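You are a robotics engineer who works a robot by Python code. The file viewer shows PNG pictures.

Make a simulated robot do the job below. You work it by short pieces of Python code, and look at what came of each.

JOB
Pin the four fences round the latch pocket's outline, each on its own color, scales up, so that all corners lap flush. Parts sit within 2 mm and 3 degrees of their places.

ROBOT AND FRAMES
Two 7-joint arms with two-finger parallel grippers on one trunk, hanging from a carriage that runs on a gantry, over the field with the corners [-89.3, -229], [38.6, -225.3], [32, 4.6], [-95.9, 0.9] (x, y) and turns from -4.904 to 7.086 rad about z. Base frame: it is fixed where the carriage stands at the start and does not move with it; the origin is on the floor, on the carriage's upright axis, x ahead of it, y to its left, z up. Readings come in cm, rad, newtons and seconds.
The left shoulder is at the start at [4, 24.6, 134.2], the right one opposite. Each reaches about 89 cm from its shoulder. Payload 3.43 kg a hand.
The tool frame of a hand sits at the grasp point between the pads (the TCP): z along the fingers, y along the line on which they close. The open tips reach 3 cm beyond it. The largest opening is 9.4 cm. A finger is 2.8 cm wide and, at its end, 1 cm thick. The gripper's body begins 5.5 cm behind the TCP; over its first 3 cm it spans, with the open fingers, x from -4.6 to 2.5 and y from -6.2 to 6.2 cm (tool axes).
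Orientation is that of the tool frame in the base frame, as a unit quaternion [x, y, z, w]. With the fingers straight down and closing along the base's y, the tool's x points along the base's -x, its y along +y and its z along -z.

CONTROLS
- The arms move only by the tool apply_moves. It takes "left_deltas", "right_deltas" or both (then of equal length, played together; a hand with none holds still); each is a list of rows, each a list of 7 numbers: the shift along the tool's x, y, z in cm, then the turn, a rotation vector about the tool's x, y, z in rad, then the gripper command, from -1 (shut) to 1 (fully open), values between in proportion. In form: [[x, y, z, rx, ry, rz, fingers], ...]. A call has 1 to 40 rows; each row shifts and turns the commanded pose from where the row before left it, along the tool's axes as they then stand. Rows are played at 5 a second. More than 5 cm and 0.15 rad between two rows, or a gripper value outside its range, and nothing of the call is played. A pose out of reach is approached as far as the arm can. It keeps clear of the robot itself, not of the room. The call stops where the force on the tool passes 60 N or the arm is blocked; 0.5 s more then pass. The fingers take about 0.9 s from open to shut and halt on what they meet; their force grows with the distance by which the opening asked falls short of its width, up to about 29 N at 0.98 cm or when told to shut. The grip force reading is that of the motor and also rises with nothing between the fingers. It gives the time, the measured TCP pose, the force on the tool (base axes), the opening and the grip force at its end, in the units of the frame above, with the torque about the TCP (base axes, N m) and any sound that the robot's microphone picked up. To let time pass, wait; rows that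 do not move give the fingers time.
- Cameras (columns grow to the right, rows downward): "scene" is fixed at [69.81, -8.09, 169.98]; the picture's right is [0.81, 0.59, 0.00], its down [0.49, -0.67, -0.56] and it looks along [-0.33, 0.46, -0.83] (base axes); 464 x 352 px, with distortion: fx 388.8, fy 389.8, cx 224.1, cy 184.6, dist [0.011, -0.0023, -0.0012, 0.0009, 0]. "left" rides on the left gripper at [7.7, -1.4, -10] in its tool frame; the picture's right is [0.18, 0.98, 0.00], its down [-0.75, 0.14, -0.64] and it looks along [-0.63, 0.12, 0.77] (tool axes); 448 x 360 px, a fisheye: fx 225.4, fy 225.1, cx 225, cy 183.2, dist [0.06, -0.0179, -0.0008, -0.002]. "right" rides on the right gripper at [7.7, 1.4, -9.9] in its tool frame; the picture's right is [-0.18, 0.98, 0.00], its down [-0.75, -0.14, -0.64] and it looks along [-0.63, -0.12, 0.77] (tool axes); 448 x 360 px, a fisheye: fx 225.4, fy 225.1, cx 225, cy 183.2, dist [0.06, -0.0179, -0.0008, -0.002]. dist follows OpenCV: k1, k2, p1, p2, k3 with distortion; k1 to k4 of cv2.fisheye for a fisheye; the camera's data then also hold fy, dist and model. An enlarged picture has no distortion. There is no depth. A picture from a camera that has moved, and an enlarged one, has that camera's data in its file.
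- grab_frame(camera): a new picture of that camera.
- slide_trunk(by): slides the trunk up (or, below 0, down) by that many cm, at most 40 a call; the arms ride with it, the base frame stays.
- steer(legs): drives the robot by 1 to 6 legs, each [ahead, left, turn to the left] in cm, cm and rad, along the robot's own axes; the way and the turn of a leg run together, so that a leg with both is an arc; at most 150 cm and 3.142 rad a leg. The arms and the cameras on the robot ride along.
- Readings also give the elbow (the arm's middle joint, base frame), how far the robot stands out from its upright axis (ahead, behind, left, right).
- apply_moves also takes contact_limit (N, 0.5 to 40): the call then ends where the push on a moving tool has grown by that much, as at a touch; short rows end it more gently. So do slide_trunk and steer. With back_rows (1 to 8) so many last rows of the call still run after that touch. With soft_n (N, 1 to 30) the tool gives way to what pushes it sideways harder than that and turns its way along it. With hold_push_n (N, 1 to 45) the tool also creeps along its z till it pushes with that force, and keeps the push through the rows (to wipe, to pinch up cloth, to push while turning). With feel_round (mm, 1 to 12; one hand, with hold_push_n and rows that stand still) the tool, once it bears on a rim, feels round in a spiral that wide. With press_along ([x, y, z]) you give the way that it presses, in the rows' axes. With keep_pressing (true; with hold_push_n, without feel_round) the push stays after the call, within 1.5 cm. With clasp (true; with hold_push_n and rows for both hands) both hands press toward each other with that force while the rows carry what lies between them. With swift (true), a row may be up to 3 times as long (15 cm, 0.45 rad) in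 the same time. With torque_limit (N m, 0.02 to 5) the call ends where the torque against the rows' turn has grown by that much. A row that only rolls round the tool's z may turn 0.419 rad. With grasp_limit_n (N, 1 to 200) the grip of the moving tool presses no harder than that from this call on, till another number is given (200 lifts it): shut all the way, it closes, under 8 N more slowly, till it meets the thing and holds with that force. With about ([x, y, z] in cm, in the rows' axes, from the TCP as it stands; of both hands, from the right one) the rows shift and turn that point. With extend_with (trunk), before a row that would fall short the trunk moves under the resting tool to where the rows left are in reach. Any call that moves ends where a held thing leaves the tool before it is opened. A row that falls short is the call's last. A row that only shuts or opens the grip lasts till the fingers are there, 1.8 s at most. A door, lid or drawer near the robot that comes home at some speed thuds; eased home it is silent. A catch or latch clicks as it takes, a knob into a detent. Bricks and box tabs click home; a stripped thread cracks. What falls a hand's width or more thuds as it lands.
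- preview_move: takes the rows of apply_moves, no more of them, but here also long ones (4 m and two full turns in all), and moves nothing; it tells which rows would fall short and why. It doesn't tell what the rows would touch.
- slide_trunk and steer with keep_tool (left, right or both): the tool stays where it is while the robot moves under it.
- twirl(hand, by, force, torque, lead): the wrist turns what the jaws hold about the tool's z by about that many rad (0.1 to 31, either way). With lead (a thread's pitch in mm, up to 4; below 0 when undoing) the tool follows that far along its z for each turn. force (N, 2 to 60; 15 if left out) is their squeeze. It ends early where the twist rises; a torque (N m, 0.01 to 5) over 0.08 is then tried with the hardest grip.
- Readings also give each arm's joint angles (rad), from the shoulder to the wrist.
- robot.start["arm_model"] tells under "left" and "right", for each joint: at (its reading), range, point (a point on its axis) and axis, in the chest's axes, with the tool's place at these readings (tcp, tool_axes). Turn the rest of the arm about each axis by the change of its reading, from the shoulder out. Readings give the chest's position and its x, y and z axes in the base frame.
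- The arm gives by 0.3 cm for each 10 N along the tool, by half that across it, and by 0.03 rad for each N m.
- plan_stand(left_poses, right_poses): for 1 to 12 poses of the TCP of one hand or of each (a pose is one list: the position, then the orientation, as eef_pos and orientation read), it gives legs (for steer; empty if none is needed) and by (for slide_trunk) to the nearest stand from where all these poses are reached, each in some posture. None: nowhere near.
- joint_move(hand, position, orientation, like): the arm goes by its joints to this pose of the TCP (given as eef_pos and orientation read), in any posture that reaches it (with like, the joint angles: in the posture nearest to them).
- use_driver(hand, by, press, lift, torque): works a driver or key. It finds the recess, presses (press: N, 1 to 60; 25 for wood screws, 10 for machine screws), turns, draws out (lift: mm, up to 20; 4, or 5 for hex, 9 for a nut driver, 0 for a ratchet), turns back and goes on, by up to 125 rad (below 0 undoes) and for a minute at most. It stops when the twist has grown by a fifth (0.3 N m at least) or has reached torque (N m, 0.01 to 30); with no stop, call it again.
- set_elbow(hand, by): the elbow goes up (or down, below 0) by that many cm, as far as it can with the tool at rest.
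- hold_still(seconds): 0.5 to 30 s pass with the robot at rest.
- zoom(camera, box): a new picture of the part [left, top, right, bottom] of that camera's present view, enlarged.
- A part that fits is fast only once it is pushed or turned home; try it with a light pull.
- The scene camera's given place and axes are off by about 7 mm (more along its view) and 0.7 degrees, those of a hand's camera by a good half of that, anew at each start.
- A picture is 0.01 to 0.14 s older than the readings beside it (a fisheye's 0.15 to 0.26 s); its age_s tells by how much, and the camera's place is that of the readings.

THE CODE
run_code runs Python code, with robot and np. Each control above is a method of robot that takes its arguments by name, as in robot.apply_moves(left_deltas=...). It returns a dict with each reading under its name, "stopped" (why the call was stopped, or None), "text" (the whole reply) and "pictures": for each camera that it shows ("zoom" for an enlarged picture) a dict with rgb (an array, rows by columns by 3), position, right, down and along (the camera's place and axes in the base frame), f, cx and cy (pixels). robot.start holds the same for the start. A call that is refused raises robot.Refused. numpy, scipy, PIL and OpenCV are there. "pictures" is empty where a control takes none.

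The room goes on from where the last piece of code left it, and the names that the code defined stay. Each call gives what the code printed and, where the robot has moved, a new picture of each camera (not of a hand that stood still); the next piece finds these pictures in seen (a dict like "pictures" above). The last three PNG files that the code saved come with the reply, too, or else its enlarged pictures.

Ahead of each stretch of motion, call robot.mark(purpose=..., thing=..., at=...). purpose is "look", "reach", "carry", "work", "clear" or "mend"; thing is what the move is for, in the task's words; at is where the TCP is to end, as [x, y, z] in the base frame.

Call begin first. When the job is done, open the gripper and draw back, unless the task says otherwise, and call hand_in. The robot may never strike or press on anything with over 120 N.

Request:
begin()

```text
The code runs in /workdir/runs/start0.
t: 0.0
left_eef_pos: [44.11, 48.2, 122.69]
left_orientation: [0.0, 1.0, 0.0, 0.0]
left_wrist_force: [-0.3, -0.3, 0.9]
left_wrist_torque: [0.0, -0.01, 0.01]
left_gripper_width: 9.39
left_gripper_force: 0.0
left_joint angles: [-0.379, 2.238, 0.293, 1.73, -1.29, 0.576, 2.042]
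left_elbow: [15.12, 50.67, 153.2]
right_eef_pos: [31.44, 6.31, 117.24]
right_orientation: [0.0, 1.0, 0.0, 0.001]
right_wrist_force: [0.0, 0.1, 0.8]
right_wrist_torque: [0.01, 0.03, 0.01]
right_gripper_width: 9.4
right_gripper_force: 0.1
right_joint angles: [1.915, 0.019, -1.555, 1.953, -1.459, 0.326, -2.759]
right_elbow: [35.79, -22.21, 145.57]
trunk travel left (down, up): [-57.5, 20.6]
robot x, y, heading: [0.16, 0.2, 0.0]
stands out: [49.3, 9.4, 58.7, 30.6]
chest position: [-0.03, 0.04, 134.14]
chest axes: [[1.0, 0.0, 0.0], [0.0, 1.0, 0.0], [0.0, 0.0, 1.0]]
at 0 s; pictures: scene, right, left
```

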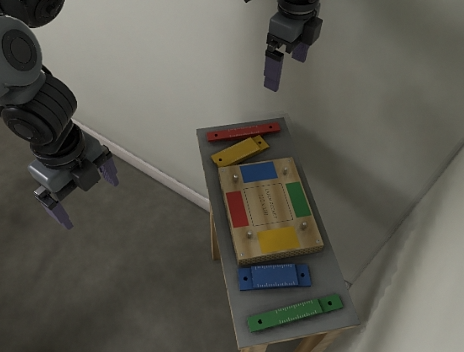

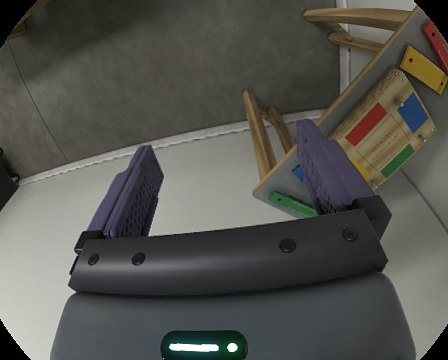

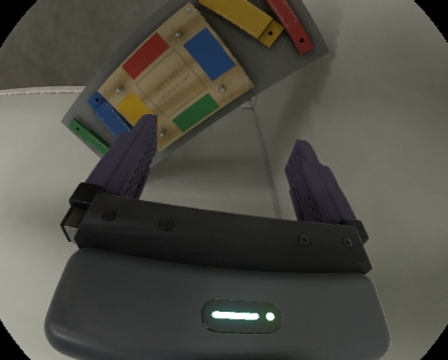

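```python
from PIL import Image
print(robot.start.keys())
for k,v in robot.start['pictures'].items():
    print(k,{a:(b if a!='rgb' else b.shape) for a,b in v.items()})
z1=robot.zoom(camera='scene',box=[190,100,370,352])
print(z1['text'])
z=z1['pictures']['zoom']
print({a:(b if a!='rgb' else b.shape) for a,b in z.items()})
```

```text
dict_keys(['stopped', 'text', 't', 'left_eef_pos', 'left_orientation', 'left_wrist_force', 'left_wrist_torque', 'left_gripper_width', 'left_gripper_force', 'left_joint angles', 'left_elbow', 'right_eef_pos', 'right_orientation', 'right_wrist_force', 'right_wrist_torque', 'right_gripper_width', 'right_gripper_force', 'right_joint angles', 'right_elbow', 'trunk travel left (down, up)', 'robot x, y, heading', 'stands out', 'chest position', 'chest axes', 'pictures', 'arm_model'])
scene {'position': array([ 69.81,  -8.09, 169.98]), 'right': array([0.8092, 0.5875, 0.    ]), 'down': array([ 0.4852, -0.6683, -0.5638]), 'along': array([-0.3313,  0.4563, -0.8259]), 'f': 388.8, 'cx': 224.1, 'cy': 184.6, 'fy': 389.8, 'dist': array([ 0.011 , -0.0023, -0.0012,  0.0009,  0.    ]), 'model': 'radial', 'age_s': 0.078, 'rgb': (352, 464, 3)}
right {'position': array([ 23.71,   7.91, 127.26]), 'right': array([ 0.185 ,  0.9827, -0.0021]), 'down': array([ 0.7537, -0.1406,  0.6419]), 'along': array([ 0.6305, -0.1203, -0.7668]), 'f': 225.4, 'cx': 225.0, 'cy': 183.2, 'fy': 225.1, 'dist': array([ 0.06  , -0.0179, -0.0008, -0.002 ]), 'model': 'fisheye', 'age_s': 0.211, 'rgb': (360, 448, 3)}
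left {'position': array([ 36.23,  47.02, 132.62]), 'right': array([-1.851e-01,  9.827e-01,  3.000e-04]), 'down': array([0.7536, 0.1417, 0.6419]), 'along': array([ 0.6307,  0.119 , -0.7668]), 'f': 225.4, 'cx': 225.0, 'cy': 183.2, 'fy': 225.1, 'dist': array([ 0.06  , -0.0179, -0.0008, -0.002 ]), 'model': 'fisheye', 'age_s': 0.161, 'rgb': (360, 448, 3)}
1.41 times; it has an f, cx and cy of its own
{'position': array([ 69.81,  -8.09, 169.98]), 'right': array([0.8092, 0.5875, 0.    ]), 'down': array([ 0.4852, -0.6683, -0.5638]), 'along': array([-0.3313,  0.4563, -0.8259]), 'f': 548.6, 'cx': 153.3, 'cy': 118.8, 'age_s': 0.078, 'rgb': (354, 464, 3)}
at 0 s; pictures: 002_zoom.png
```

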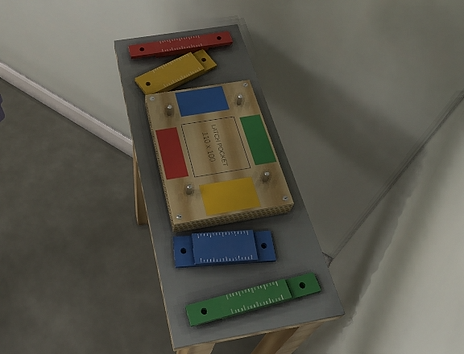

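```python
import cv2
Z={}
def zm(cam,box,name,scale=2):
    r=robot.zoom(camera=cam,box=box)
    p=r['pictures']['zoom']; Z[name]=p
    im=Image.fromarray(p['rgb']); im=im.resize((im.width*scale,im.height*scale),Image.BICUBIC); im.save(name+'.png')
    print(name,r['text'].split('\n')[0],p['f'],p['cx'],p['cy'],p['rgb'].shape)
    return p
zm('scene',[195,112,295,182],'s_top')
zm('scene',[205,155,335,265],'s_board')
zm('scene',[230,255,350,345],'s_bot')
```

```text
s_top 4.64 times; it has an f, cx and cy of its own 1804.1 135.1 351.0 (354, 464, 3)
s_board 3.23 times; it has an f, cx and cy of its own 1254.9 84.1 95.3 (354, 464, 3)
s_bot 3.87 times; it has an f, cx and cy of its own 1505.7 -22.9 -268.5 (354, 464, 3)
at 0 s; pictures: s_top.png, s_board.png, s_bot.png
```

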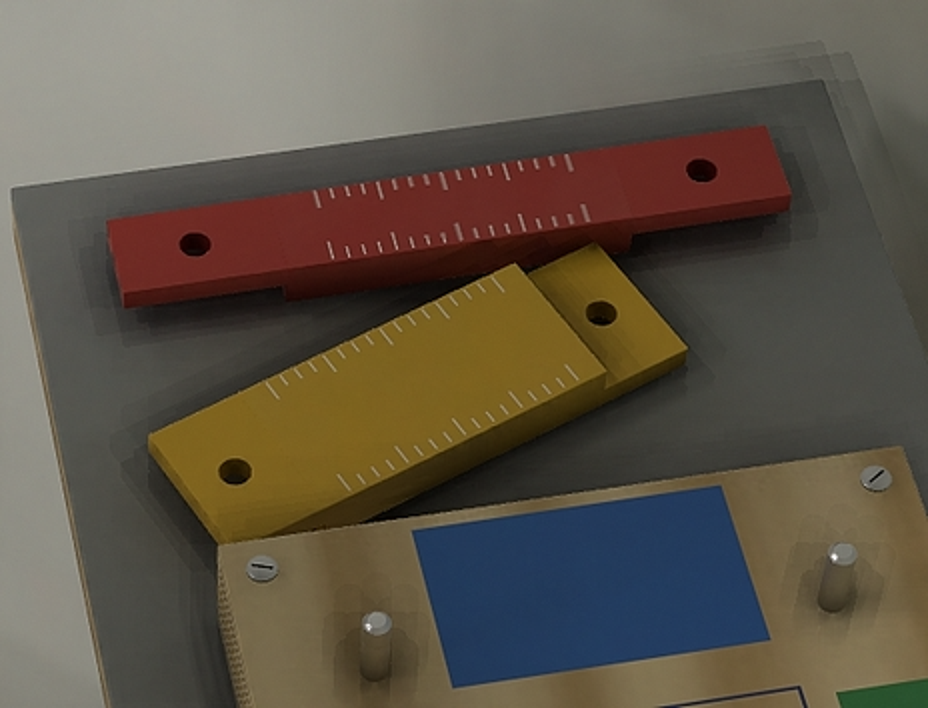

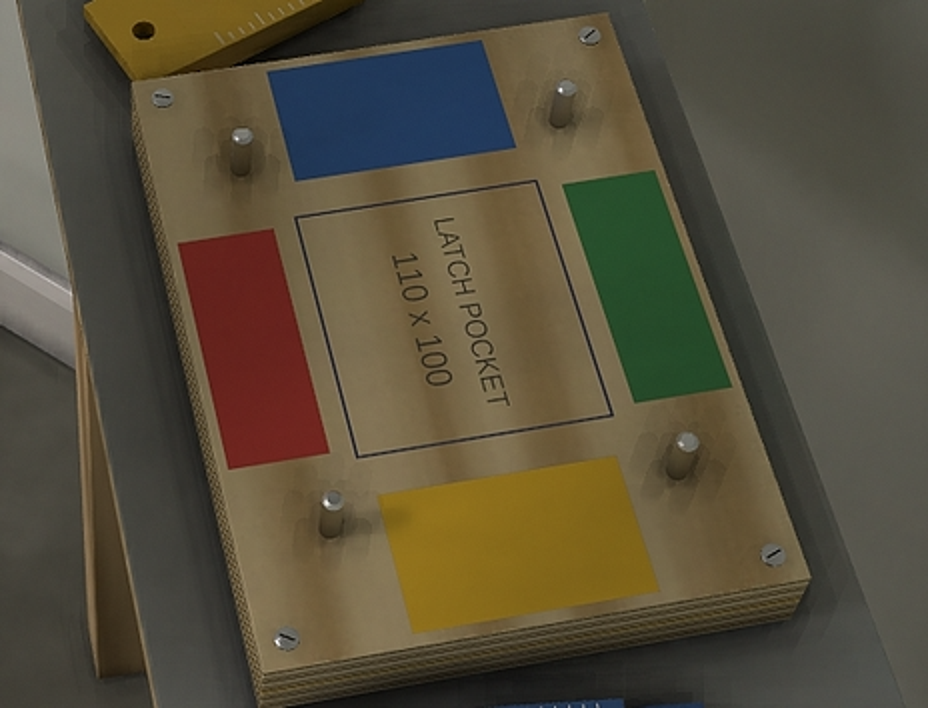

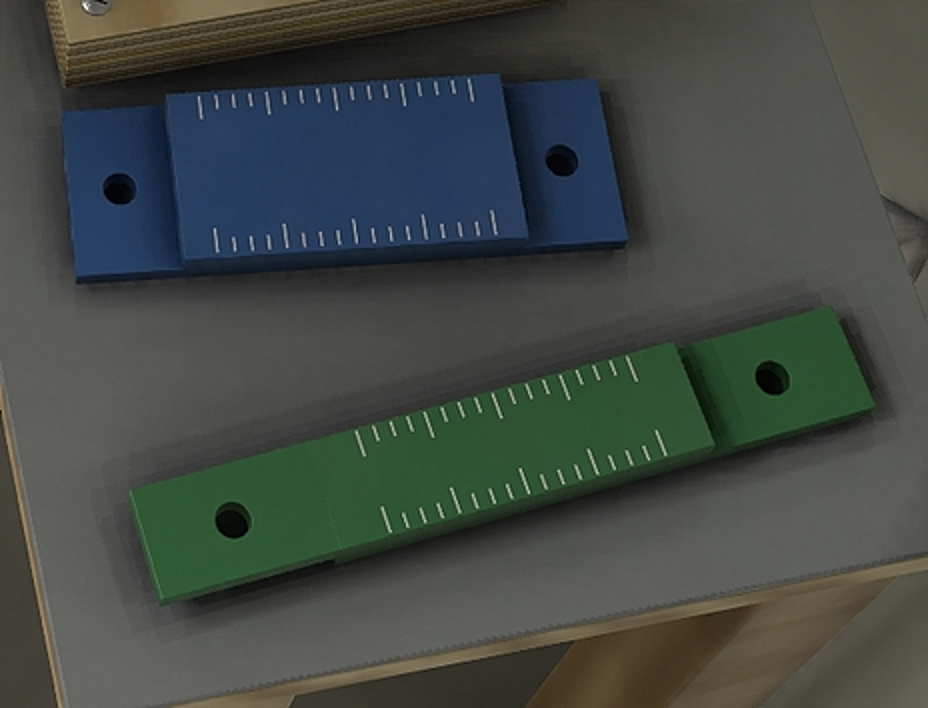

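```python
zm('left',[85,0,265,150],'l_board')
zm('left',[190,0,335,100],'l_top')
zm('right',[320,50,448,200],'r_board')
for n in ['l_board','l_top','r_board']:
    print({a:(b if a!='rgb' else b.shape) for a,b in Z[n].items()})
```

```text
l_board 1.75 times; it has an f, cx and cy of its own 393.7 360.1 489.4 (448, 448, 3)
l_top 2.30 times; it has an f, cx and cy of its own 518.6 100.7 613.6 (448, 448, 3)
r_board 1.56 times; it has an f, cx and cy of its own 351.4 -156.1 385.7 (448, 448, 3)
{'position': array([ 36.23,  47.02, 132.62]), 'right': array([-1.851e-01,  9.827e-01,  3.000e-04]), 'down': array([0.7536, 0.1417, 0.6419]), 'along': array([ 0.6307,  0.119 , -0.7668]), 'f': 393.7, 'cx': 360.1, 'cy': 489.4, 'age_s': 0.161, 'rgb': (448, 448, 3)}
{'position': array([ 36.23,  47.02, 132.62]), 'right': array([-1.851e-01,  9.827e-01,  3.000e-04]), 'down': array([0.7536, 0.1417, 0.6419]), 'along': array([ 0.6307,  0.119 , -0.7668]), 'f': 518.6, 'cx': 100.7, 'cy': 613.6, 'age_s': 0.161, 'rgb': (448, 448, 3)}
{'position': array([ 23.71,   7.91, 127.26]), 'right': array([ 0.185 ,  0.9827, -0.0021]), 'down': array([ 0.7537, -0.1406,  0.6419]), 'along': array([ 0.6305, -0.1203, -0.7668]), 'f': 351.4, 'cx': -156.1, 'cy': 385.7, 'age_s': 0.211, 'rgb': (448, 448, 3)}
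at 0 s; pictures: l_board.png, l_top.png, r_board.png
```

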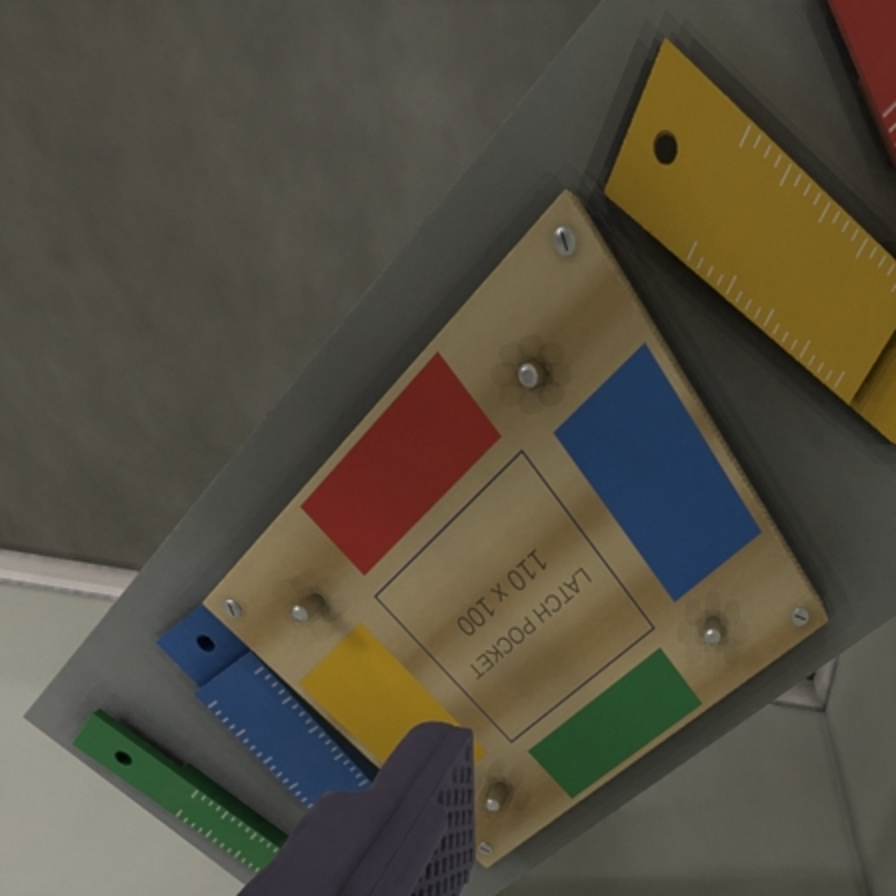

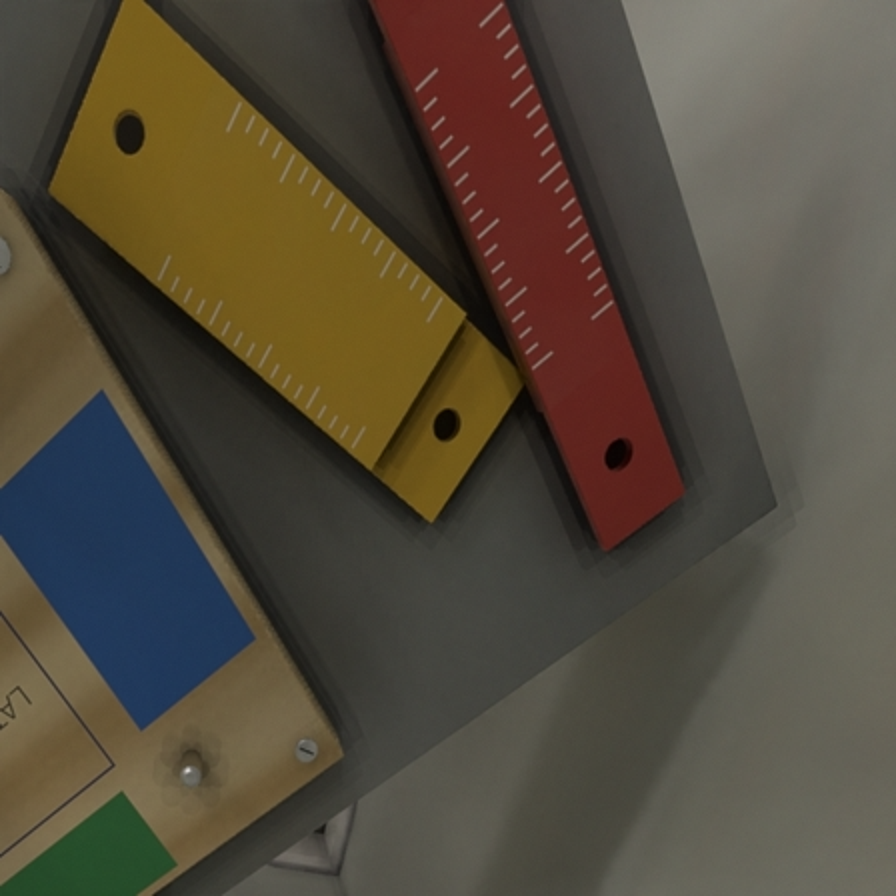

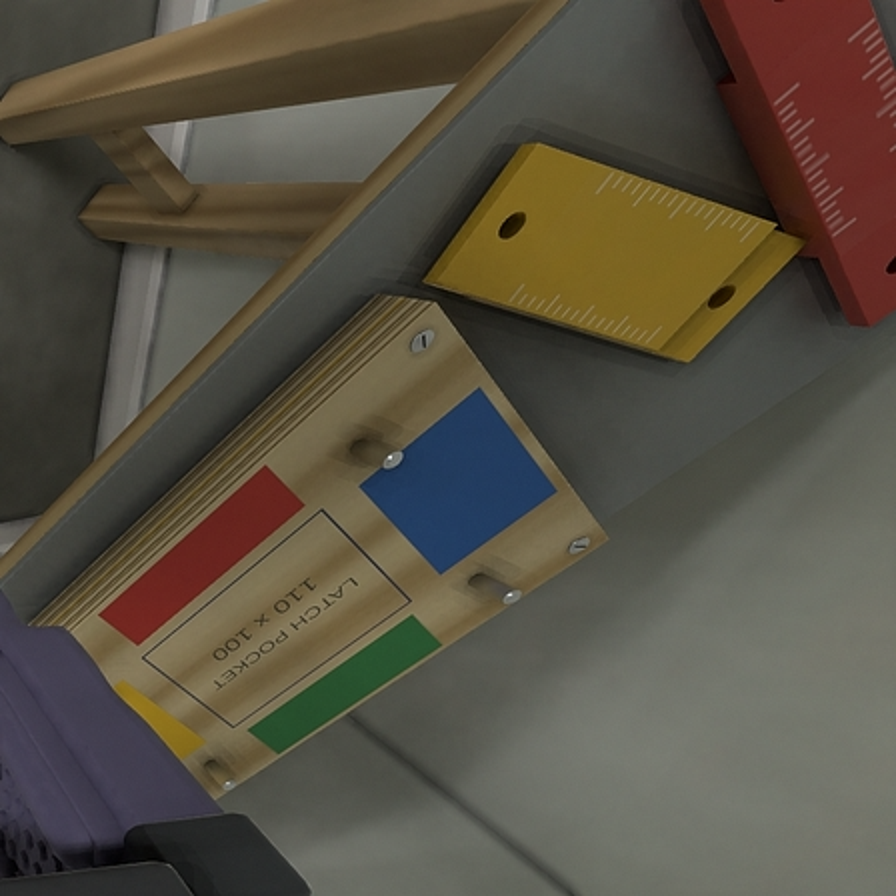

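```python
from scipy.optimize import least_squares
from scipy.spatial.transform import Rotation as Rot
np.set_printoptions(precision=3,suppress=True,linewidth=160)
def camR(p):
    M=np.array([p['right'],p['down'],p['along']],float).T
    U,_,Vt=np.linalg.svd(M); return U@Vt
def ray(name,u,v,s=2):
    p=Z[name]; x=(u+0.5)/s-0.5; y=(v+0.5)/s-0.5
    d=camR(p)@np.array([(x-p['cx'])/p['f'],(y-p['cy'])/p['f'],1.0])
    return np.array(p['position'],float),d/np.linalg.norm(d)
def tri(obs):
    A=np.zeros((3,3));b=np.zeros(3);rs=[ray(*o) for o in obs]
    for o,d in rs:
        M=np.eye(3)-np.outer(d,d);A+=M;b+=M@o
    X=np.linalg.solve(A,b)
    return X,[round(float(np.linalg.norm(np.cross(X-o,d))),2) for o,d in rs]
OBS={
'b_or':[('s_board',267,72),('l_board',646,343),('r_board',481,387)],
'b_og':[('s_board',482,41),('l_board',760,533),('r_board',557,491)],
'b_ig':[('s_board',516,147),('l_board',675,601),('r_board',441,574)],
'b_ir':[('s_board',296,181),('l_board',554,433),('r_board',360,486)],
'r_ob':[('s_board',178,243),('l_board',439,352),('r_board',267,465)],
'r_ib':[('s_board',274,229),('l_board',501,436),('r_board',304,505)],
'r_iy':[('s_board',329,452),('l_board',365,575),('r_board',137,646)],
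'r_oy':[('s_board',229,469),('l_board',301,507),('r_board',98,614)],
'g_ib':[('s_board',562,185),('l_board',661,648),('r_board',414,614)],
'g_ob':[('s_board',654,170),('l_board',701,705),('r_board',441,646)],
'g_oy':[('s_board',732,387),('l_board',573,797),('r_board',279,754)],
'g_iy':[('s_board',635,403),('l_board',528,751),('r_board',248,730)],
'o_br':[('s_board',296,217),('l_board',522,451),('r_board',323,510)],
'o_bg':[('s_board',537,181),('l_board',654,628),('r_board',411,601)],
'o_gy':[('s_board',613,415),('l_board',512,741),('r_board',233,727)],
'o_yr':[('s_board',357,458),('l_board',375,596),('r_board',143,658)],
'p_br':[('s_board',241,135),('l_board',528,374),('r_board',393,459)],
'p_bg':[('s_board',567,88),('l_board',712,636),('r_board',513,597)],
'p_gy':[('s_board',687,440),('l_board',492,804),('r_board',229,785)],
'p_yr':[('s_board',332,498),('l_board',299,612)],
'Y_hu':[('s_top',234,471),('l_board',665,147),('r_board',512,225),('l_top',129,132)],
'Y_hl':[('s_top',600,313),('r_board',721,297),('l_top',446,425)],
'Y_s1':[('s_top',516,263),('r_board',777,223),('l_top',467,315)],
'Y_s2':[('s_top',605,371),('r_board',664,348),('l_top',373,468)],
'Y_e1':[('s_top',149,436),('r_board',539,143),('l_board',667,38)],
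'Y_e2':[('s_top',686,349),('r_board',692,361),('l_top',432,523)],
'R_h2':[('s_top',701,170),('l_top',618,454)],
'R_e1':[('s_top',767,126),('l_top',685,494)],
'R_e2':[('s_top',790,194),('l_top',608,550),('r_board',868,325)],
'B_h1':[('s_bot',119,188),('l_board',206,643)],
'G_h1':[('s_bot',233,520),('l_board',123,758)],
'T_1':[('s_top',822,80),('l_top',777,506)],
}
for k,o in OBS.items(): print(k,*tri(o))
```

```text
b_or [37.626 43.687 89.567] [0.44, 0.37, 0.4]
b_og [43.729 50.004 89.682] [0.38, 0.37, 0.38]
b_ig [47.599 46.377 89.611] [0.4, 0.44, 0.48]
b_ir [41.568 39.974 89.538] [0.43, 0.4, 0.45]
r_ob [39.572 34.949 89.465] [0.46, 0.4, 0.46]
r_ib [42.139 37.605 89.448] [0.41, 0.39, 0.46]
r_iy [49.324 30.807 89.422] [0.46, 0.53, 0.61]
r_oy [46.773 28.117 89.353] [0.45, 0.47, 0.54]
g_ib [50.002 45.957 89.62 ] [0.46, 0.47, 0.5]
g_ob [52.574 48.534 89.718] [0.42, 0.48, 0.51]
g_oy [59.716 41.887 89.517] [0.43, 0.59, 0.66]
g_iy [57.194 39.167 89.551] [0.45, 0.55, 0.61]
o_br [42.534 38.56  89.553] [0.43, 0.41, 0.47]
o_bg [49.104 45.491 89.588] [0.41, 0.45, 0.49]
o_gy [56.802 38.232 89.487] [0.42, 0.56, 0.63]
o_yr [50.246 31.244 89.458] [0.46, 0.52, 0.59]
p_br [39.449 39.169 91.721] [0.43, 0.37, 0.43]
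p_bg [48.297 48.449 91.874] [0.39, 0.44, 0.47]
p_gy [59.795 37.589 91.745] [0.4, 0.58, 0.66]
p_yr [50.715 28.449 91.12 ] [0.28, 0.28]
Y_hu [31.476 43.717 87.489] [0.48, 0.17, 0.41, 0.19]
Y_hl [36.465 55.338 87.059] [0.39, 0.37, 0.36]
Y_s1 [33.603 54.979 87.71 ] [0.37, 0.33, 0.32]
Y_s2 [38.071 53.073 87.846] [0.45, 0.36, 0.37]
Y_e1 [28.676 43.264 87.522] [0.43, 0.36, 0.3]
Y_e2 [39.265 55.759 87.074] [0.44, 0.36, 0.38]
R_h2 [35.844 61.707 87.254] [0.23, 0.23]
R_e1 [36.478 64.59  87.158] [0.24, 0.24]
R_e2 [38.822 62.177 87.805] [0.37, 0.37, 0.36]
B_h1 [55.2   20.701 85.997] [0.33, 0.33]
G_h1 [63.054 14.554 86.72 ] [0.32, 0.32]
T_1 [36.202 68.748 85.573] [0.25, 0.25]
at 0 s; pictures: none, as the robot has not moved
```

```python
am=robot.start['arm_model']
for s in ['left']:
    print(am[s])
zm('scene',[212,160,289,219],'s_b1')
zm('scene',[235,258,312,317],'s_f1')
zm('scene',[204,120,281,179],'s_f2')
```

```text
{'at': [-0.37874, 2.23769, 0.29269, 1.73032, -1.28945, 0.57596, 2.04169], 'range': [[-1.15192, 2.96706], [-0.40143, 2.56563], [-2.56563, 2.56563], [0.03491, 2.51327], [-1.46608, 1.46608], [-2.00713, 2.00713], [-3.00197, 3.00197]], 'point': [[4.0, 17.32, 0.0], [4.0, 24.62, 0.0], [6.32, 32.6, 5.84], [14.79, 50.68, 19.02], [42.16, 44.5, 14.13], [44.09, 48.29, 7.58], [44.09, 48.29, 2.08]], 'axis': [[0.0, -1.0, 0.0], [0.9291, 0.0, -0.3698], [-0.2287, -0.7858, -0.5747], [-0.0101, 0.5922, -0.8057], [-0.3805, -0.7475, -0.5446], [-0.8912, 0.4536, 0.0], [0.0, 0.0, 1.0]], 'slides': [False, False, False, False, False, False, False], 'tcp': [44.09, 48.29, -11.42], 'tool_axes': [[-1.0, -0.0001, 0.0], [-0.0001, 1.0, 0.0], [0.0, 0.0, -1.0]]}
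s_b1 6.02 times; it has an f, cx and cy of its own 2341.5 72.9 147.6 (354, 464, 3)
s_f1 6.02 times; it has an f, cx and cy of its own 2341.5 -65.2 -441.0 (354, 464, 3)
s_f2 6.02 times; it has an f, cx and cy of its own 2341.5 121.1 387.7 (354, 464, 3)
at 0 s; pictures: s_b1.png, s_f1.png, s_f2.png
```

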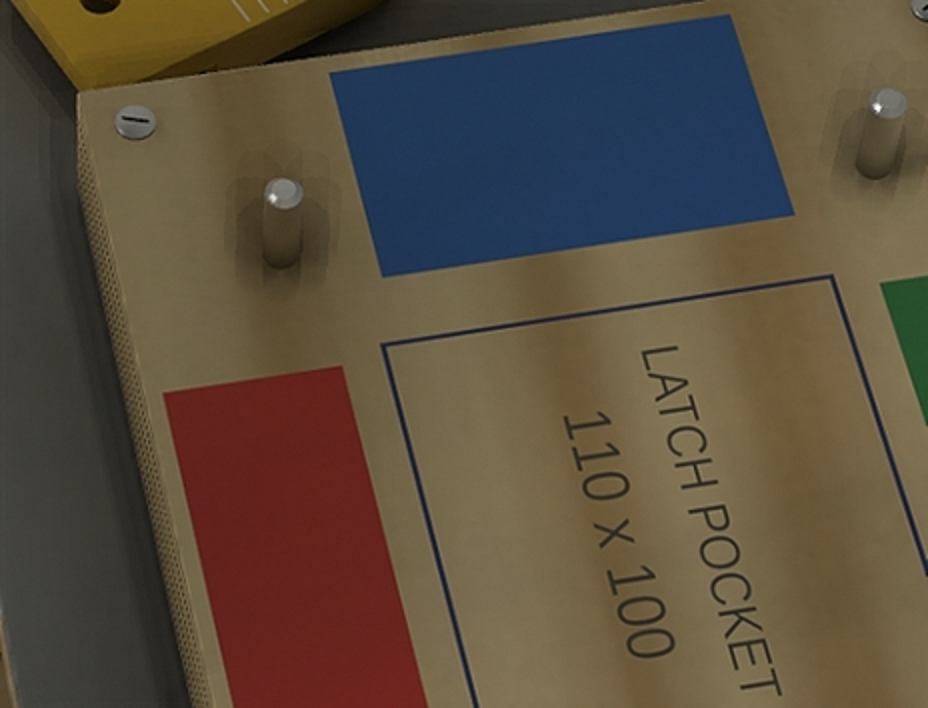

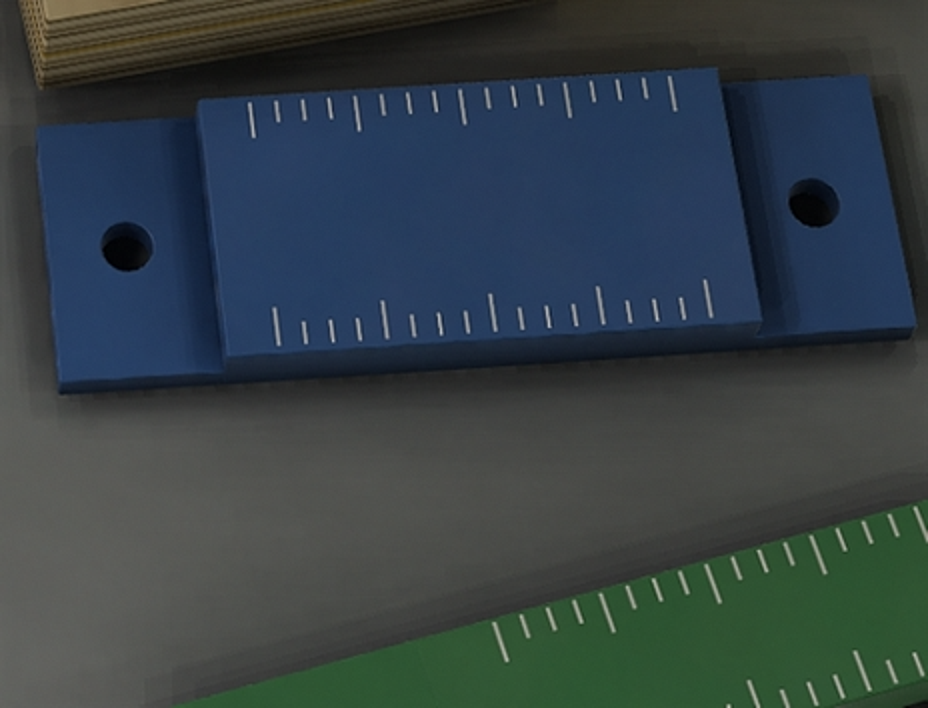

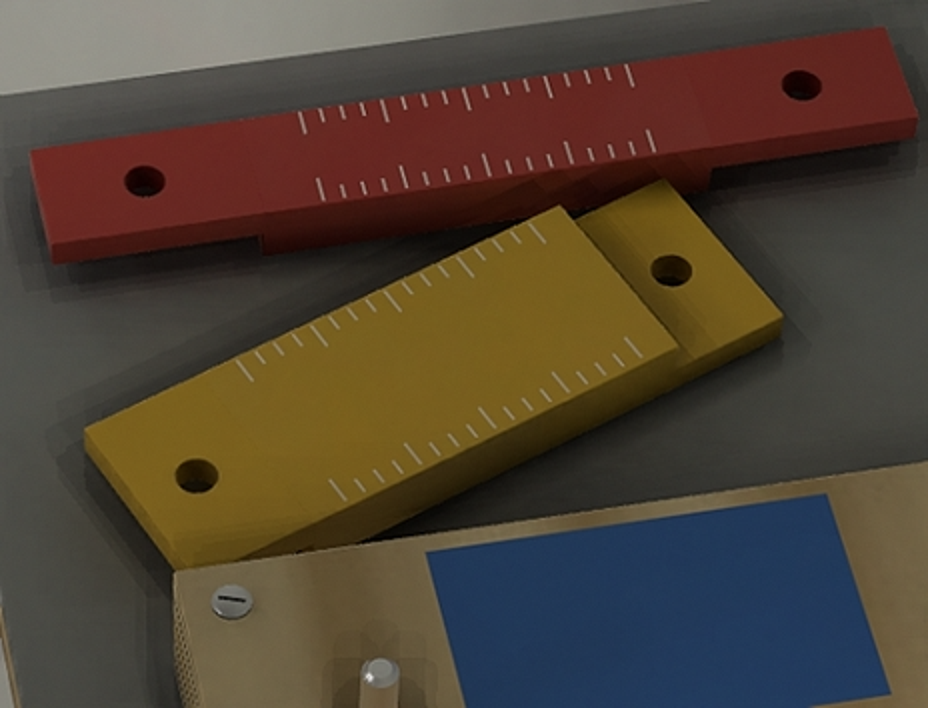

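```python
zm('scene',[226,205,326,265],'s_b2')
zm('scene',[244,280,346,340],'s_f3')
zm('scene',[250,152,327,211],'s_b3')
```

```text
s_b2 4.64 times; it has an f, cx and cy of its own 1805.7 -8.6 -56.2 (354, 464, 3)
s_f3 4.56 times; it has an f, cx and cy of its own 1771.4 -90.4 -392.5 (354, 464, 3)
s_b3 6.02 times; it has an f, cx and cy of its own 2341.5 -155.4 195.6 (354, 464, 3)
at 0 s; pictures: s_b2.png, s_f3.png, s_b3.png
```

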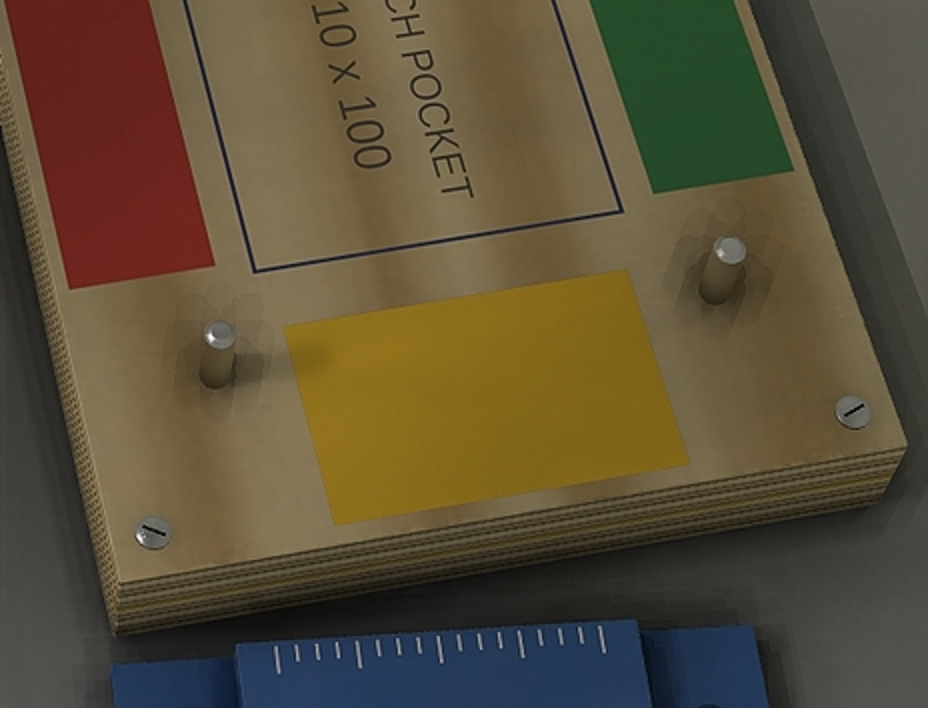

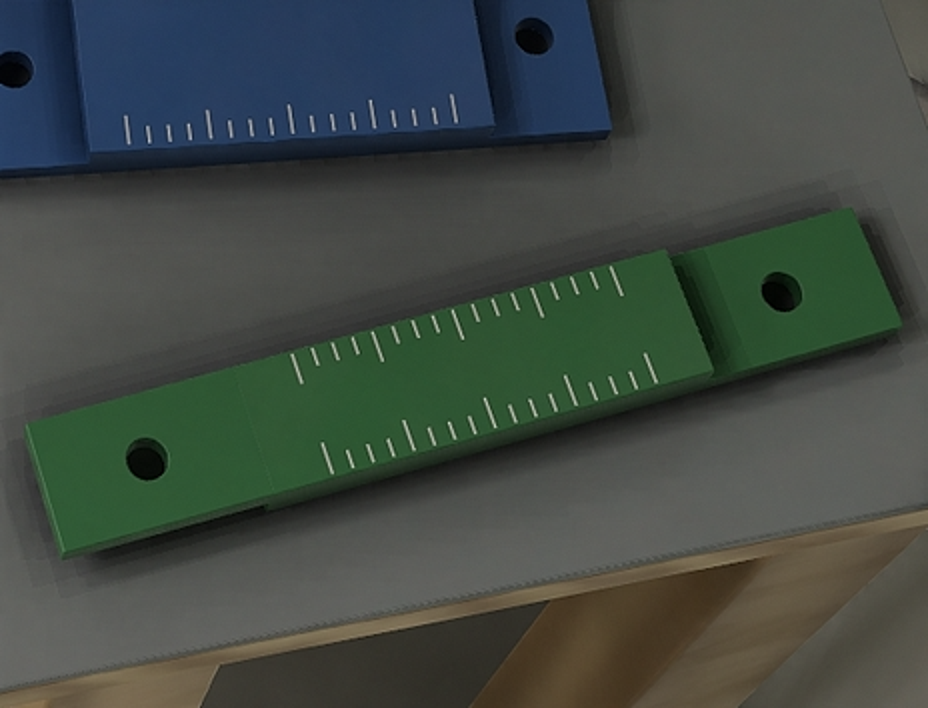

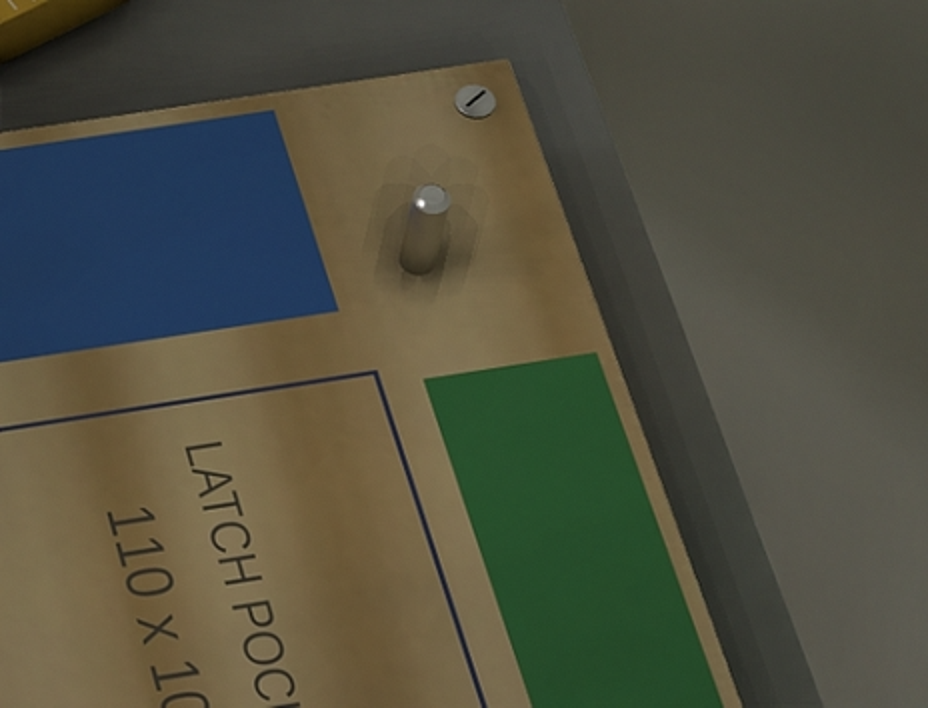

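```python
zm('left',[140,0,255,110],'l_b1')
zm('left',[60,60,180,170],'l_b2')
zm('left',[195,0,320,65],'l_f1')
```

```text
l_b1 2.71 times; it has an f, cx and cy of its own 610.8 324.4 653.4 (448, 448, 3)
l_b2 2.57 times; it has an f, cx and cy of its own 579.8 565.1 452.3 (448, 448, 3)
l_f1 2.73 times; it has an f, cx and cy of its own 614.5 102.0 733.4 (448, 448, 3)
at 0 s; pictures: l_b1.png, l_b2.png, l_f1.png
```

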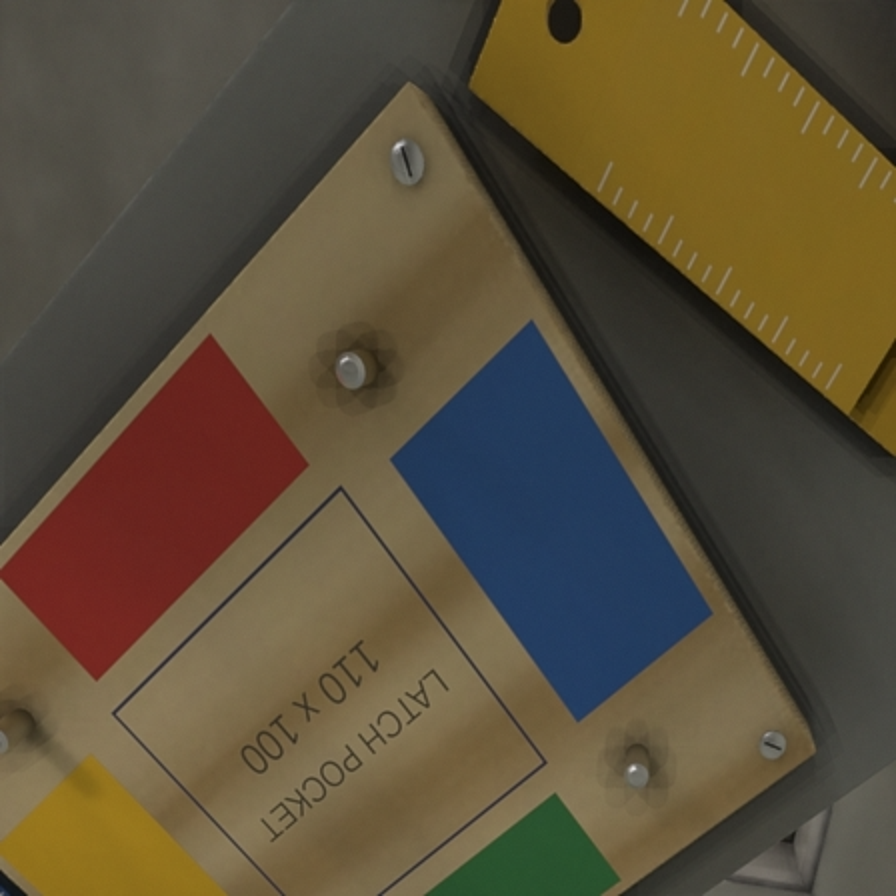

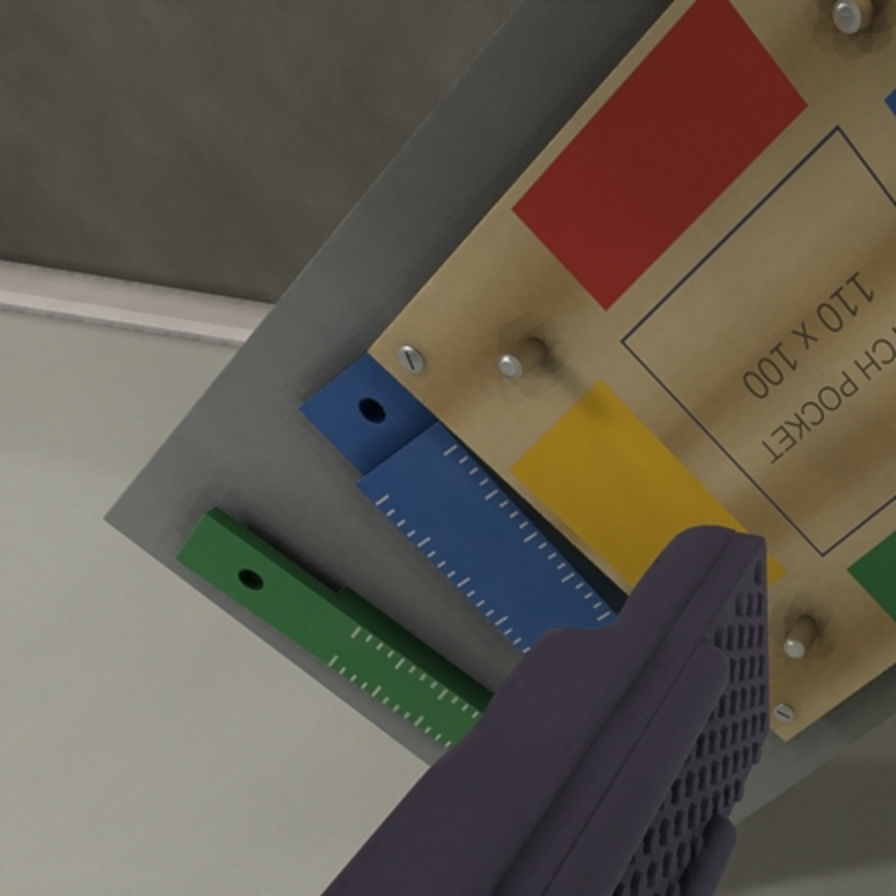

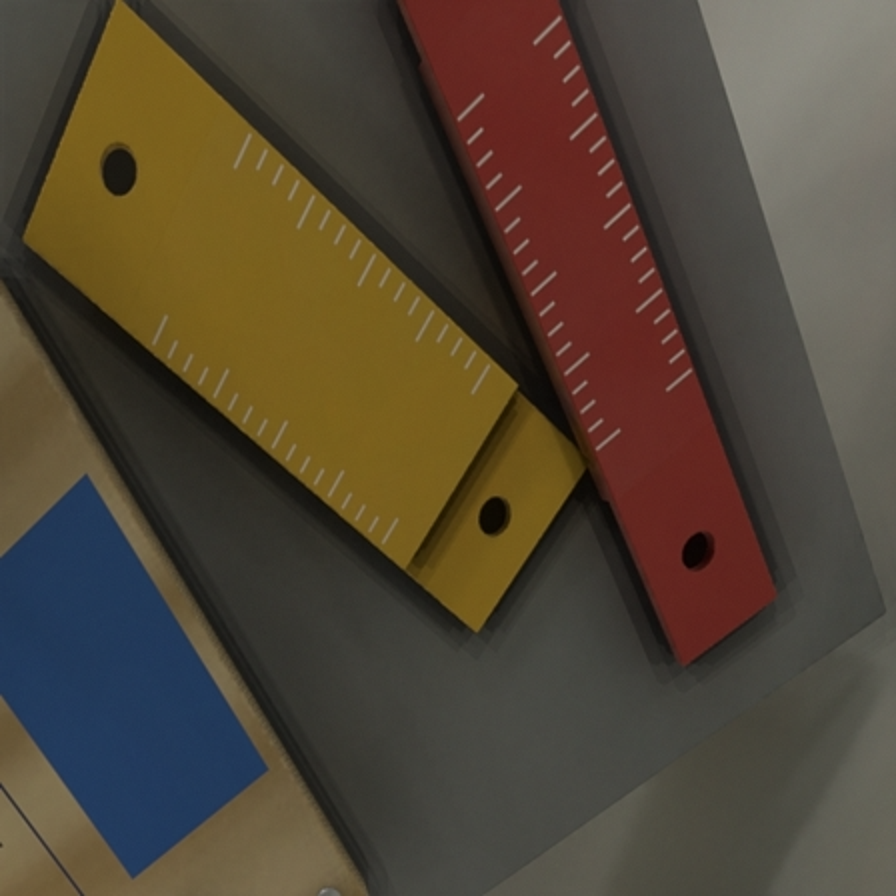

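```python
import copy
# camera id and tool pose for every stored picture
def toolpose(r,h='left'):
    return np.array(r[h+'_eef_pos'],float),Rot.from_quat(r[h+'_orientation']).as_matrix()
META={}
for n in Z:
    c={'s':'scene','l':'left','r':'right'}[n[0]]
    META[n]=dict(cam=c,pose=0)
P0=dict(bx=49.7,by=38.4,bth=np.radians(-43.5),bz=89.5,oa=5.35,ob=4.85,pa=8,pb=6.5,ph=2.3,
 i1=5.6,o1=11,w1=4.4,i2=5.1,o2=8.8,w2=5,ba=11.5,bb=9,tz=86,T=1.6,W1=2.5,W2=1.5,L1=8,L2=10.5,S1=5,S2=5.5,K=4,KL=0.7,
 Bx=59.5,By=25.5,Bth=np.radians(42),Gx=68,Gy=20.5,Gth=np.radians(50),Yx=34,Yy=49.5,Yth=np.radians(66.7),Rx=30.5,Ry=56,Rth=np.radians(47))
for c in ['scene','left','right']:
    for k in ['x','y','z','rx','ry','rz']: P0[c+k]=0.0
def rz(t): return np.array([[np.cos(t),-np.sin(t),0],[np.sin(t),np.cos(t),0],[0,0,1]])
def world(P,fr,ex):
    q=np.array(eval(ex,{},P),float)
    if fr=='board': return np.array([P['bx'],P['by'],P['bz']])+rz(P['bth'])@q
    return np.array([P[fr+'x'],P[fr+'y'],P.get(fr+'z',P['tz'])])+rz(P[fr+'th'])@q
def campose(P,name):
    p=Z[name];c=META[name]['cam'];R=camR(p)
    o=np.array(p['position'],float)+R@np.array([P[c+'x'],P[c+'y'],P[c+'z']])
    R=R@Rot.from_rotvec([P[c+'rx'],P[c+'ry'],P[c+'rz']]).as_matrix()
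    return o,R
def proj(P,name,X,s=2):
    p=Z[name];o,R=campose(P,name);q=(np.asarray(X)-o)@R
    return np.stack([(p['f']*q[...,0]/q[...,2]+p['cx']+.5)*s-.5,(p['f']*q[...,1]/q[...,2]+p['cy']+.5)*s-.5],-1)
D=[]
def add(fr,ex,*obs):
    for o in obs: D.append((fr,ex,o[0],o[1],o[2]))
b='board'
add(b,'-o1,-w1,0',('s_b1',330,72),('l_b1',532,319),('r_board',481,387))
add(b,'-o1,w1,0',('s_b1',730,14),('s_b3',274,110),('l_b1',713,613),('r_board',557,491))
add(b,'-i1,w1,0',('s_b1',795,214),('s_b3',339,310),('l_b1',578,722),('r_board',441,574))
add(b,'-i1,-w1,0',('s_b1',383,277),('l_b1',390,459),('r_board',360,486))
add(b,'-w2,-o2,0',('s_b1',163,393),('l_b1',212,333),('r_board',267,465))
add(b,'-w2,-i2,0',('s_b1',343,366),('l_b1',309,464),('r_board',304,505))
add(b,'w2,-i2,0',('s_b2',215,265),('l_b1',97,681),('l_b2',607,310),('r_board',137,646))
add(b,'w2,-o2,0',('s_b2',70,289),('l_b2',512,208),('r_board',98,614))
add(b,'-w2,i2,0',('s_b3',424,379),('l_b1',556,793),('r_board',414,614))
add(b,'-w2,o2,0',('s_b3',597,352),('l_b1',621,881),('r_board',441,646))
add(b,'w2,o2,0',('s_b2',794,170),('l_board',573,797),('r_board',279,754))
add(b,'w2,i2,0',('s_b2',654,194),('l_b2',847,569),('r_board',248,730))
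add(b,'i1,-w1,0',('s_b2',284,326),('l_b2',601,380))
add(b,'o1,-w1,0',('s_b2',335,525),('l_b2',511,469))
add(b,'i1,w1,0',('s_b2',627,269))
add(b,'o1,w1,0',('s_b2',690,463))
add(b,'-oa,-ob,0',('s_b1',383,344),('l_b1',341,487),('r_board',323,510))
add(b,'-oa,ob,0',('s_b3',376,372),('l_b1',545,762),('r_board',411,601))
add(b,'oa,ob,0',('s_b2',622,211),('l_b2',823,554),('r_board',233,727))
add(b,'oa,-ob,0',('s_b2',255,271),('l_b2',622,341),('r_board',143,658))
add(b,'-pa,-pb,ph',('s_b1',284,189),('l_b1',349,370),('r_board',394,460))
add(b,'-pa,pb,ph',('s_b3',432,195),('l_b1',637,776),('r_board',513,597))
add(b,'pa,pb,ph',('s_b2',730,247),('l_b2',794,649))
add(b,'pa,-pb,ph',('s_b2',220,332),('l_b2',509,367))
add(b,'-ba,-bb,0',('s_b1',78,92),('l_b1',411,82))
add(b,'-ba,bb,0',('s_b3',509,60),('l_b1',815,749),('r_board',608,538))
add(b,'ba,bb,0',('s_b2',907,445),('l_b2',786,741))
add(b,'ba,-bb,0',('s_b2',119,582),('l_b2',369,353))
add(b,'ba,-bb,tz-bz',('s_b2',116,636))
# blue
add('B','-pb,0,T/2',('s_f1',127,246),('l_b2',372,410)); add('B','pb,0,T/2',('s_f1',814,202))
add('B','-S1,W1,T',('s_f1',197,100)); add('B','S1,W1,T',('s_f1',717,67))
add('B','-S1,-W1,T',('s_f1',225,356),('l_b2',357,483)); add('B','S1,-W1,T',('s_f1',762,320))
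add('B','-L1,W1,T/2',('s_f1',37,127)); add('B','L1,W1,T/2',('s_f1',867,74))
add('B','-L1,-W1,T/2',('s_f1',59,380),('l_b2',299,408)); add('B','L1,-W1,T/2',('s_f1',916,326))
add('B','-L1,-W1,0',('s_f1',60,394))
add('B','-K,W1-KL,T',('s_f1',254,137)); add('B','K,W1-KL,T',('s_f1',675,110))
add('B','-K,-W1+KL,T',('s_f1',274,307),('l_b2',388,495)); add('B','K,-W1+KL,T',('s_f1',705,280))
# green: -x end is the upper lap
add('G','-pa,0,T',('s_f3',147,458),('l_b2',250,579)); add('G','pa,0,T/2',('s_f3',782,291))
add('G','-L2,W2,T',('s_f3',25,425)); add('G','-L2,-W2,T',('s_f3',62,551),('l_b2',177,556))
add('G','S2,W2,T',('s_f3',665,249)); add('G','S2,-W2,T',('s_f3',713,371))
add('G','L2,W2,T/2',('s_f3',851,208)); add('G','L2,-W2,T/2',('s_f3',901,326))
add('G','-K,W2-KL,T',('s_f3',301,383)); add('G','K,W2-KL,T',('s_f3',622,295))
add('G','-K,-W2+KL,T',('s_f3',323,443)); add('G','K,-W2+KL,T',('s_f3',646,353))
# yellow: -x end is the upper lap
add('Y','-pb,0,T',('s_f2',197,475),('l_f1',118,169),('r_board',512,225)); add('Y','pb,0,T/2',('s_f2',671,270),('l_f1',495,516),('r_board',721,297))
add('Y','-L1,W1,T',('s_f2',85,428),('r_board',539,143),('l_board',667,38)); add('Y','-L1,-W1,T',('l_f1',23,239))
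add('Y','S1,W1,T',('s_f2',561,205),('l_f1',518,385),('r_board',777,223)); add('Y','S1,-W1,T',('s_f2',677,347),('l_f1',406,570),('r_board',664,348))
add('Y','L1,W1,T/2',('s_f2',667,179),('l_f1',587,466)); add('Y','L1,-W1,T/2',('s_f2',783,317),('l_f1',477,633))
add('Y','-K,W1-KL,T',('s_f2',253,380),('l_f1',235,169)); add('Y','K,W1-KL,T',('s_f2',545,243),('l_f1',473,393))
add('Y','-K,-W1+KL,T',('s_f2',330,479),('l_f1',166,316)); add('Y','K,-W1+KL,T',('s_f2',625,338),('l_f1',397,519))
# red
add('R','-pa,0,T',('s_f2',145,181)); add('R','pa,0,T',('s_f2',802,85),('l_f1',698,551))
add('R','-L2,W2,T',('s_f2',31,151)); add('R','-L2,-W2,T',('s_f2',51,243))
add('R','L2,W2,T',('s_f2',885,27),('l_f1',777,594)); add('R','L2,-W2,T',('s_f2',917,117),('l_f1',686,665))
add('R','-K,W2-KL,T',('s_f2',305,133),('l_f1',534,45)); add('R','K,W2-KL,T',('s_f2',633,86),('l_f1',667,390))
add('R','-K,-W2+KL,T',('s_f2',319,178),('l_f1',483,94)); add('R','K,-W2+KL,T',('s_f2',649,131),('l_f1',620,430))
add('R','-S2,-W2,0',('s_f2',265,255))
def fit(P,D,free,fixed={},extra=None,verbose=True):
    P=dict(P);P.update(fixed);free=[k for k in free if k not in fixed]
    code={ex:compile(ex,'e','eval') for _,ex,*_ in D}
    def res(x):
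        Q=dict(P);Q.update(zip(free,x));r=[]
        for fr,ex,n,u,v in D: r+=list((proj(Q,n,world(Q,fr,code[ex]))-[u,v])/1.2)
        for c,sp,sr in [('scene',.5,.008),('left',.25,.005),('right',.25,.005)]:
            r+=[Q[c+'x']/sp,Q[c+'y']/sp,Q[c+'z']/(sp*(1.8 if c=='scene' else 1))]+[Q[c+k]/sr for k in ['rx','ry','rz']]
        if extra: r+=extra(Q)
        return np.array(r)
    s=least_squares(res,[P[k] for k in free],loss='soft_l1',f_scale=2,x_scale='jac')
    P.update(zip(free,s.x));C=np.linalg.pinv(s.jac.T@s.jac);sd=dict(zip(free,np.sqrt(np.diag(C))))
    r=s.fun[:2*len(D)].reshape(-1,2)*1.2
    if verbose:
        print('rms',np.sqrt((r**2).mean()))
        for d,e in zip(D,r):
            if np.linalg.norm(e)>3.5: print(d,e)
        print(', '.join(f'{k} {P[k]:.3f}({sd[k]:.3f})' for k in free))
    return P
P1=fit(P0,D,list(P0))
```

```text
rms 0.9364515607722379
('Y', 'S1,-W1,T', 'r_board', 664, 348) [-5.296  1.569]
('Y', 'L1,W1,T/2', 'l_f1', 587, 466) [ 2.084 -3.349]
bx 49.871(0.258), by 38.224(0.209), bth -0.756(0.003), bz 89.460(0.392), oa 5.316(0.042), ob 4.815(0.038), pa 7.949(0.061), pb 6.455(0.050), ph 2.309(0.029), i1 6.980(0.054), o1 12.406(0.095), w1 4.459(0.035), i2 5.775(0.045), o2 9.529(0.073), w2 4.958(0.038), ba 12.879(0.098), bb 9.878(0.076), tz 85.972(0.419), T 1.599(0.033), W1 2.439(0.020), W2 1.467(0.014), L1 7.912(0.061), L2 10.387(0.081), S1 4.916(0.039), S2 5.371(0.045), K 3.972(0.031), KL 0.778(0.010), Bx 60.626(0.304), By 24.490(0.200), Bth 0.699(0.004), Gx 68.479(0.349), Gy 20.403(0.216), Gth 0.891(0.004), Yx 34.163(0.232), Yy 49.365(0.259), Yth 1.176(0.004), Rx 30.932(0.239), Ry 55.535(0.296), Rth 0.828(0.004), scenex -0.135(0.274), sceney -0.194(0.262), scenez -0.397(0.502), scenerx -0.004(0.001), scenery 0.006(0.002), scenerz -0.007(0.003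), leftx -0.074(0.231), lefty 0.248(0.224), leftz -0.305(0.228), leftrx -0.003(0.002), leftry -0.009(0.003), leftrz -0.005(0.003), rightx 0.077(0.222), righty -0.281(0.224), rightz 0.391(0.232), rightrx 0.003(0.002), rightry 0.002(0.003), rightrz 0.000(0.003)
at 0 s; pictures: none, as the robot has not moved
```

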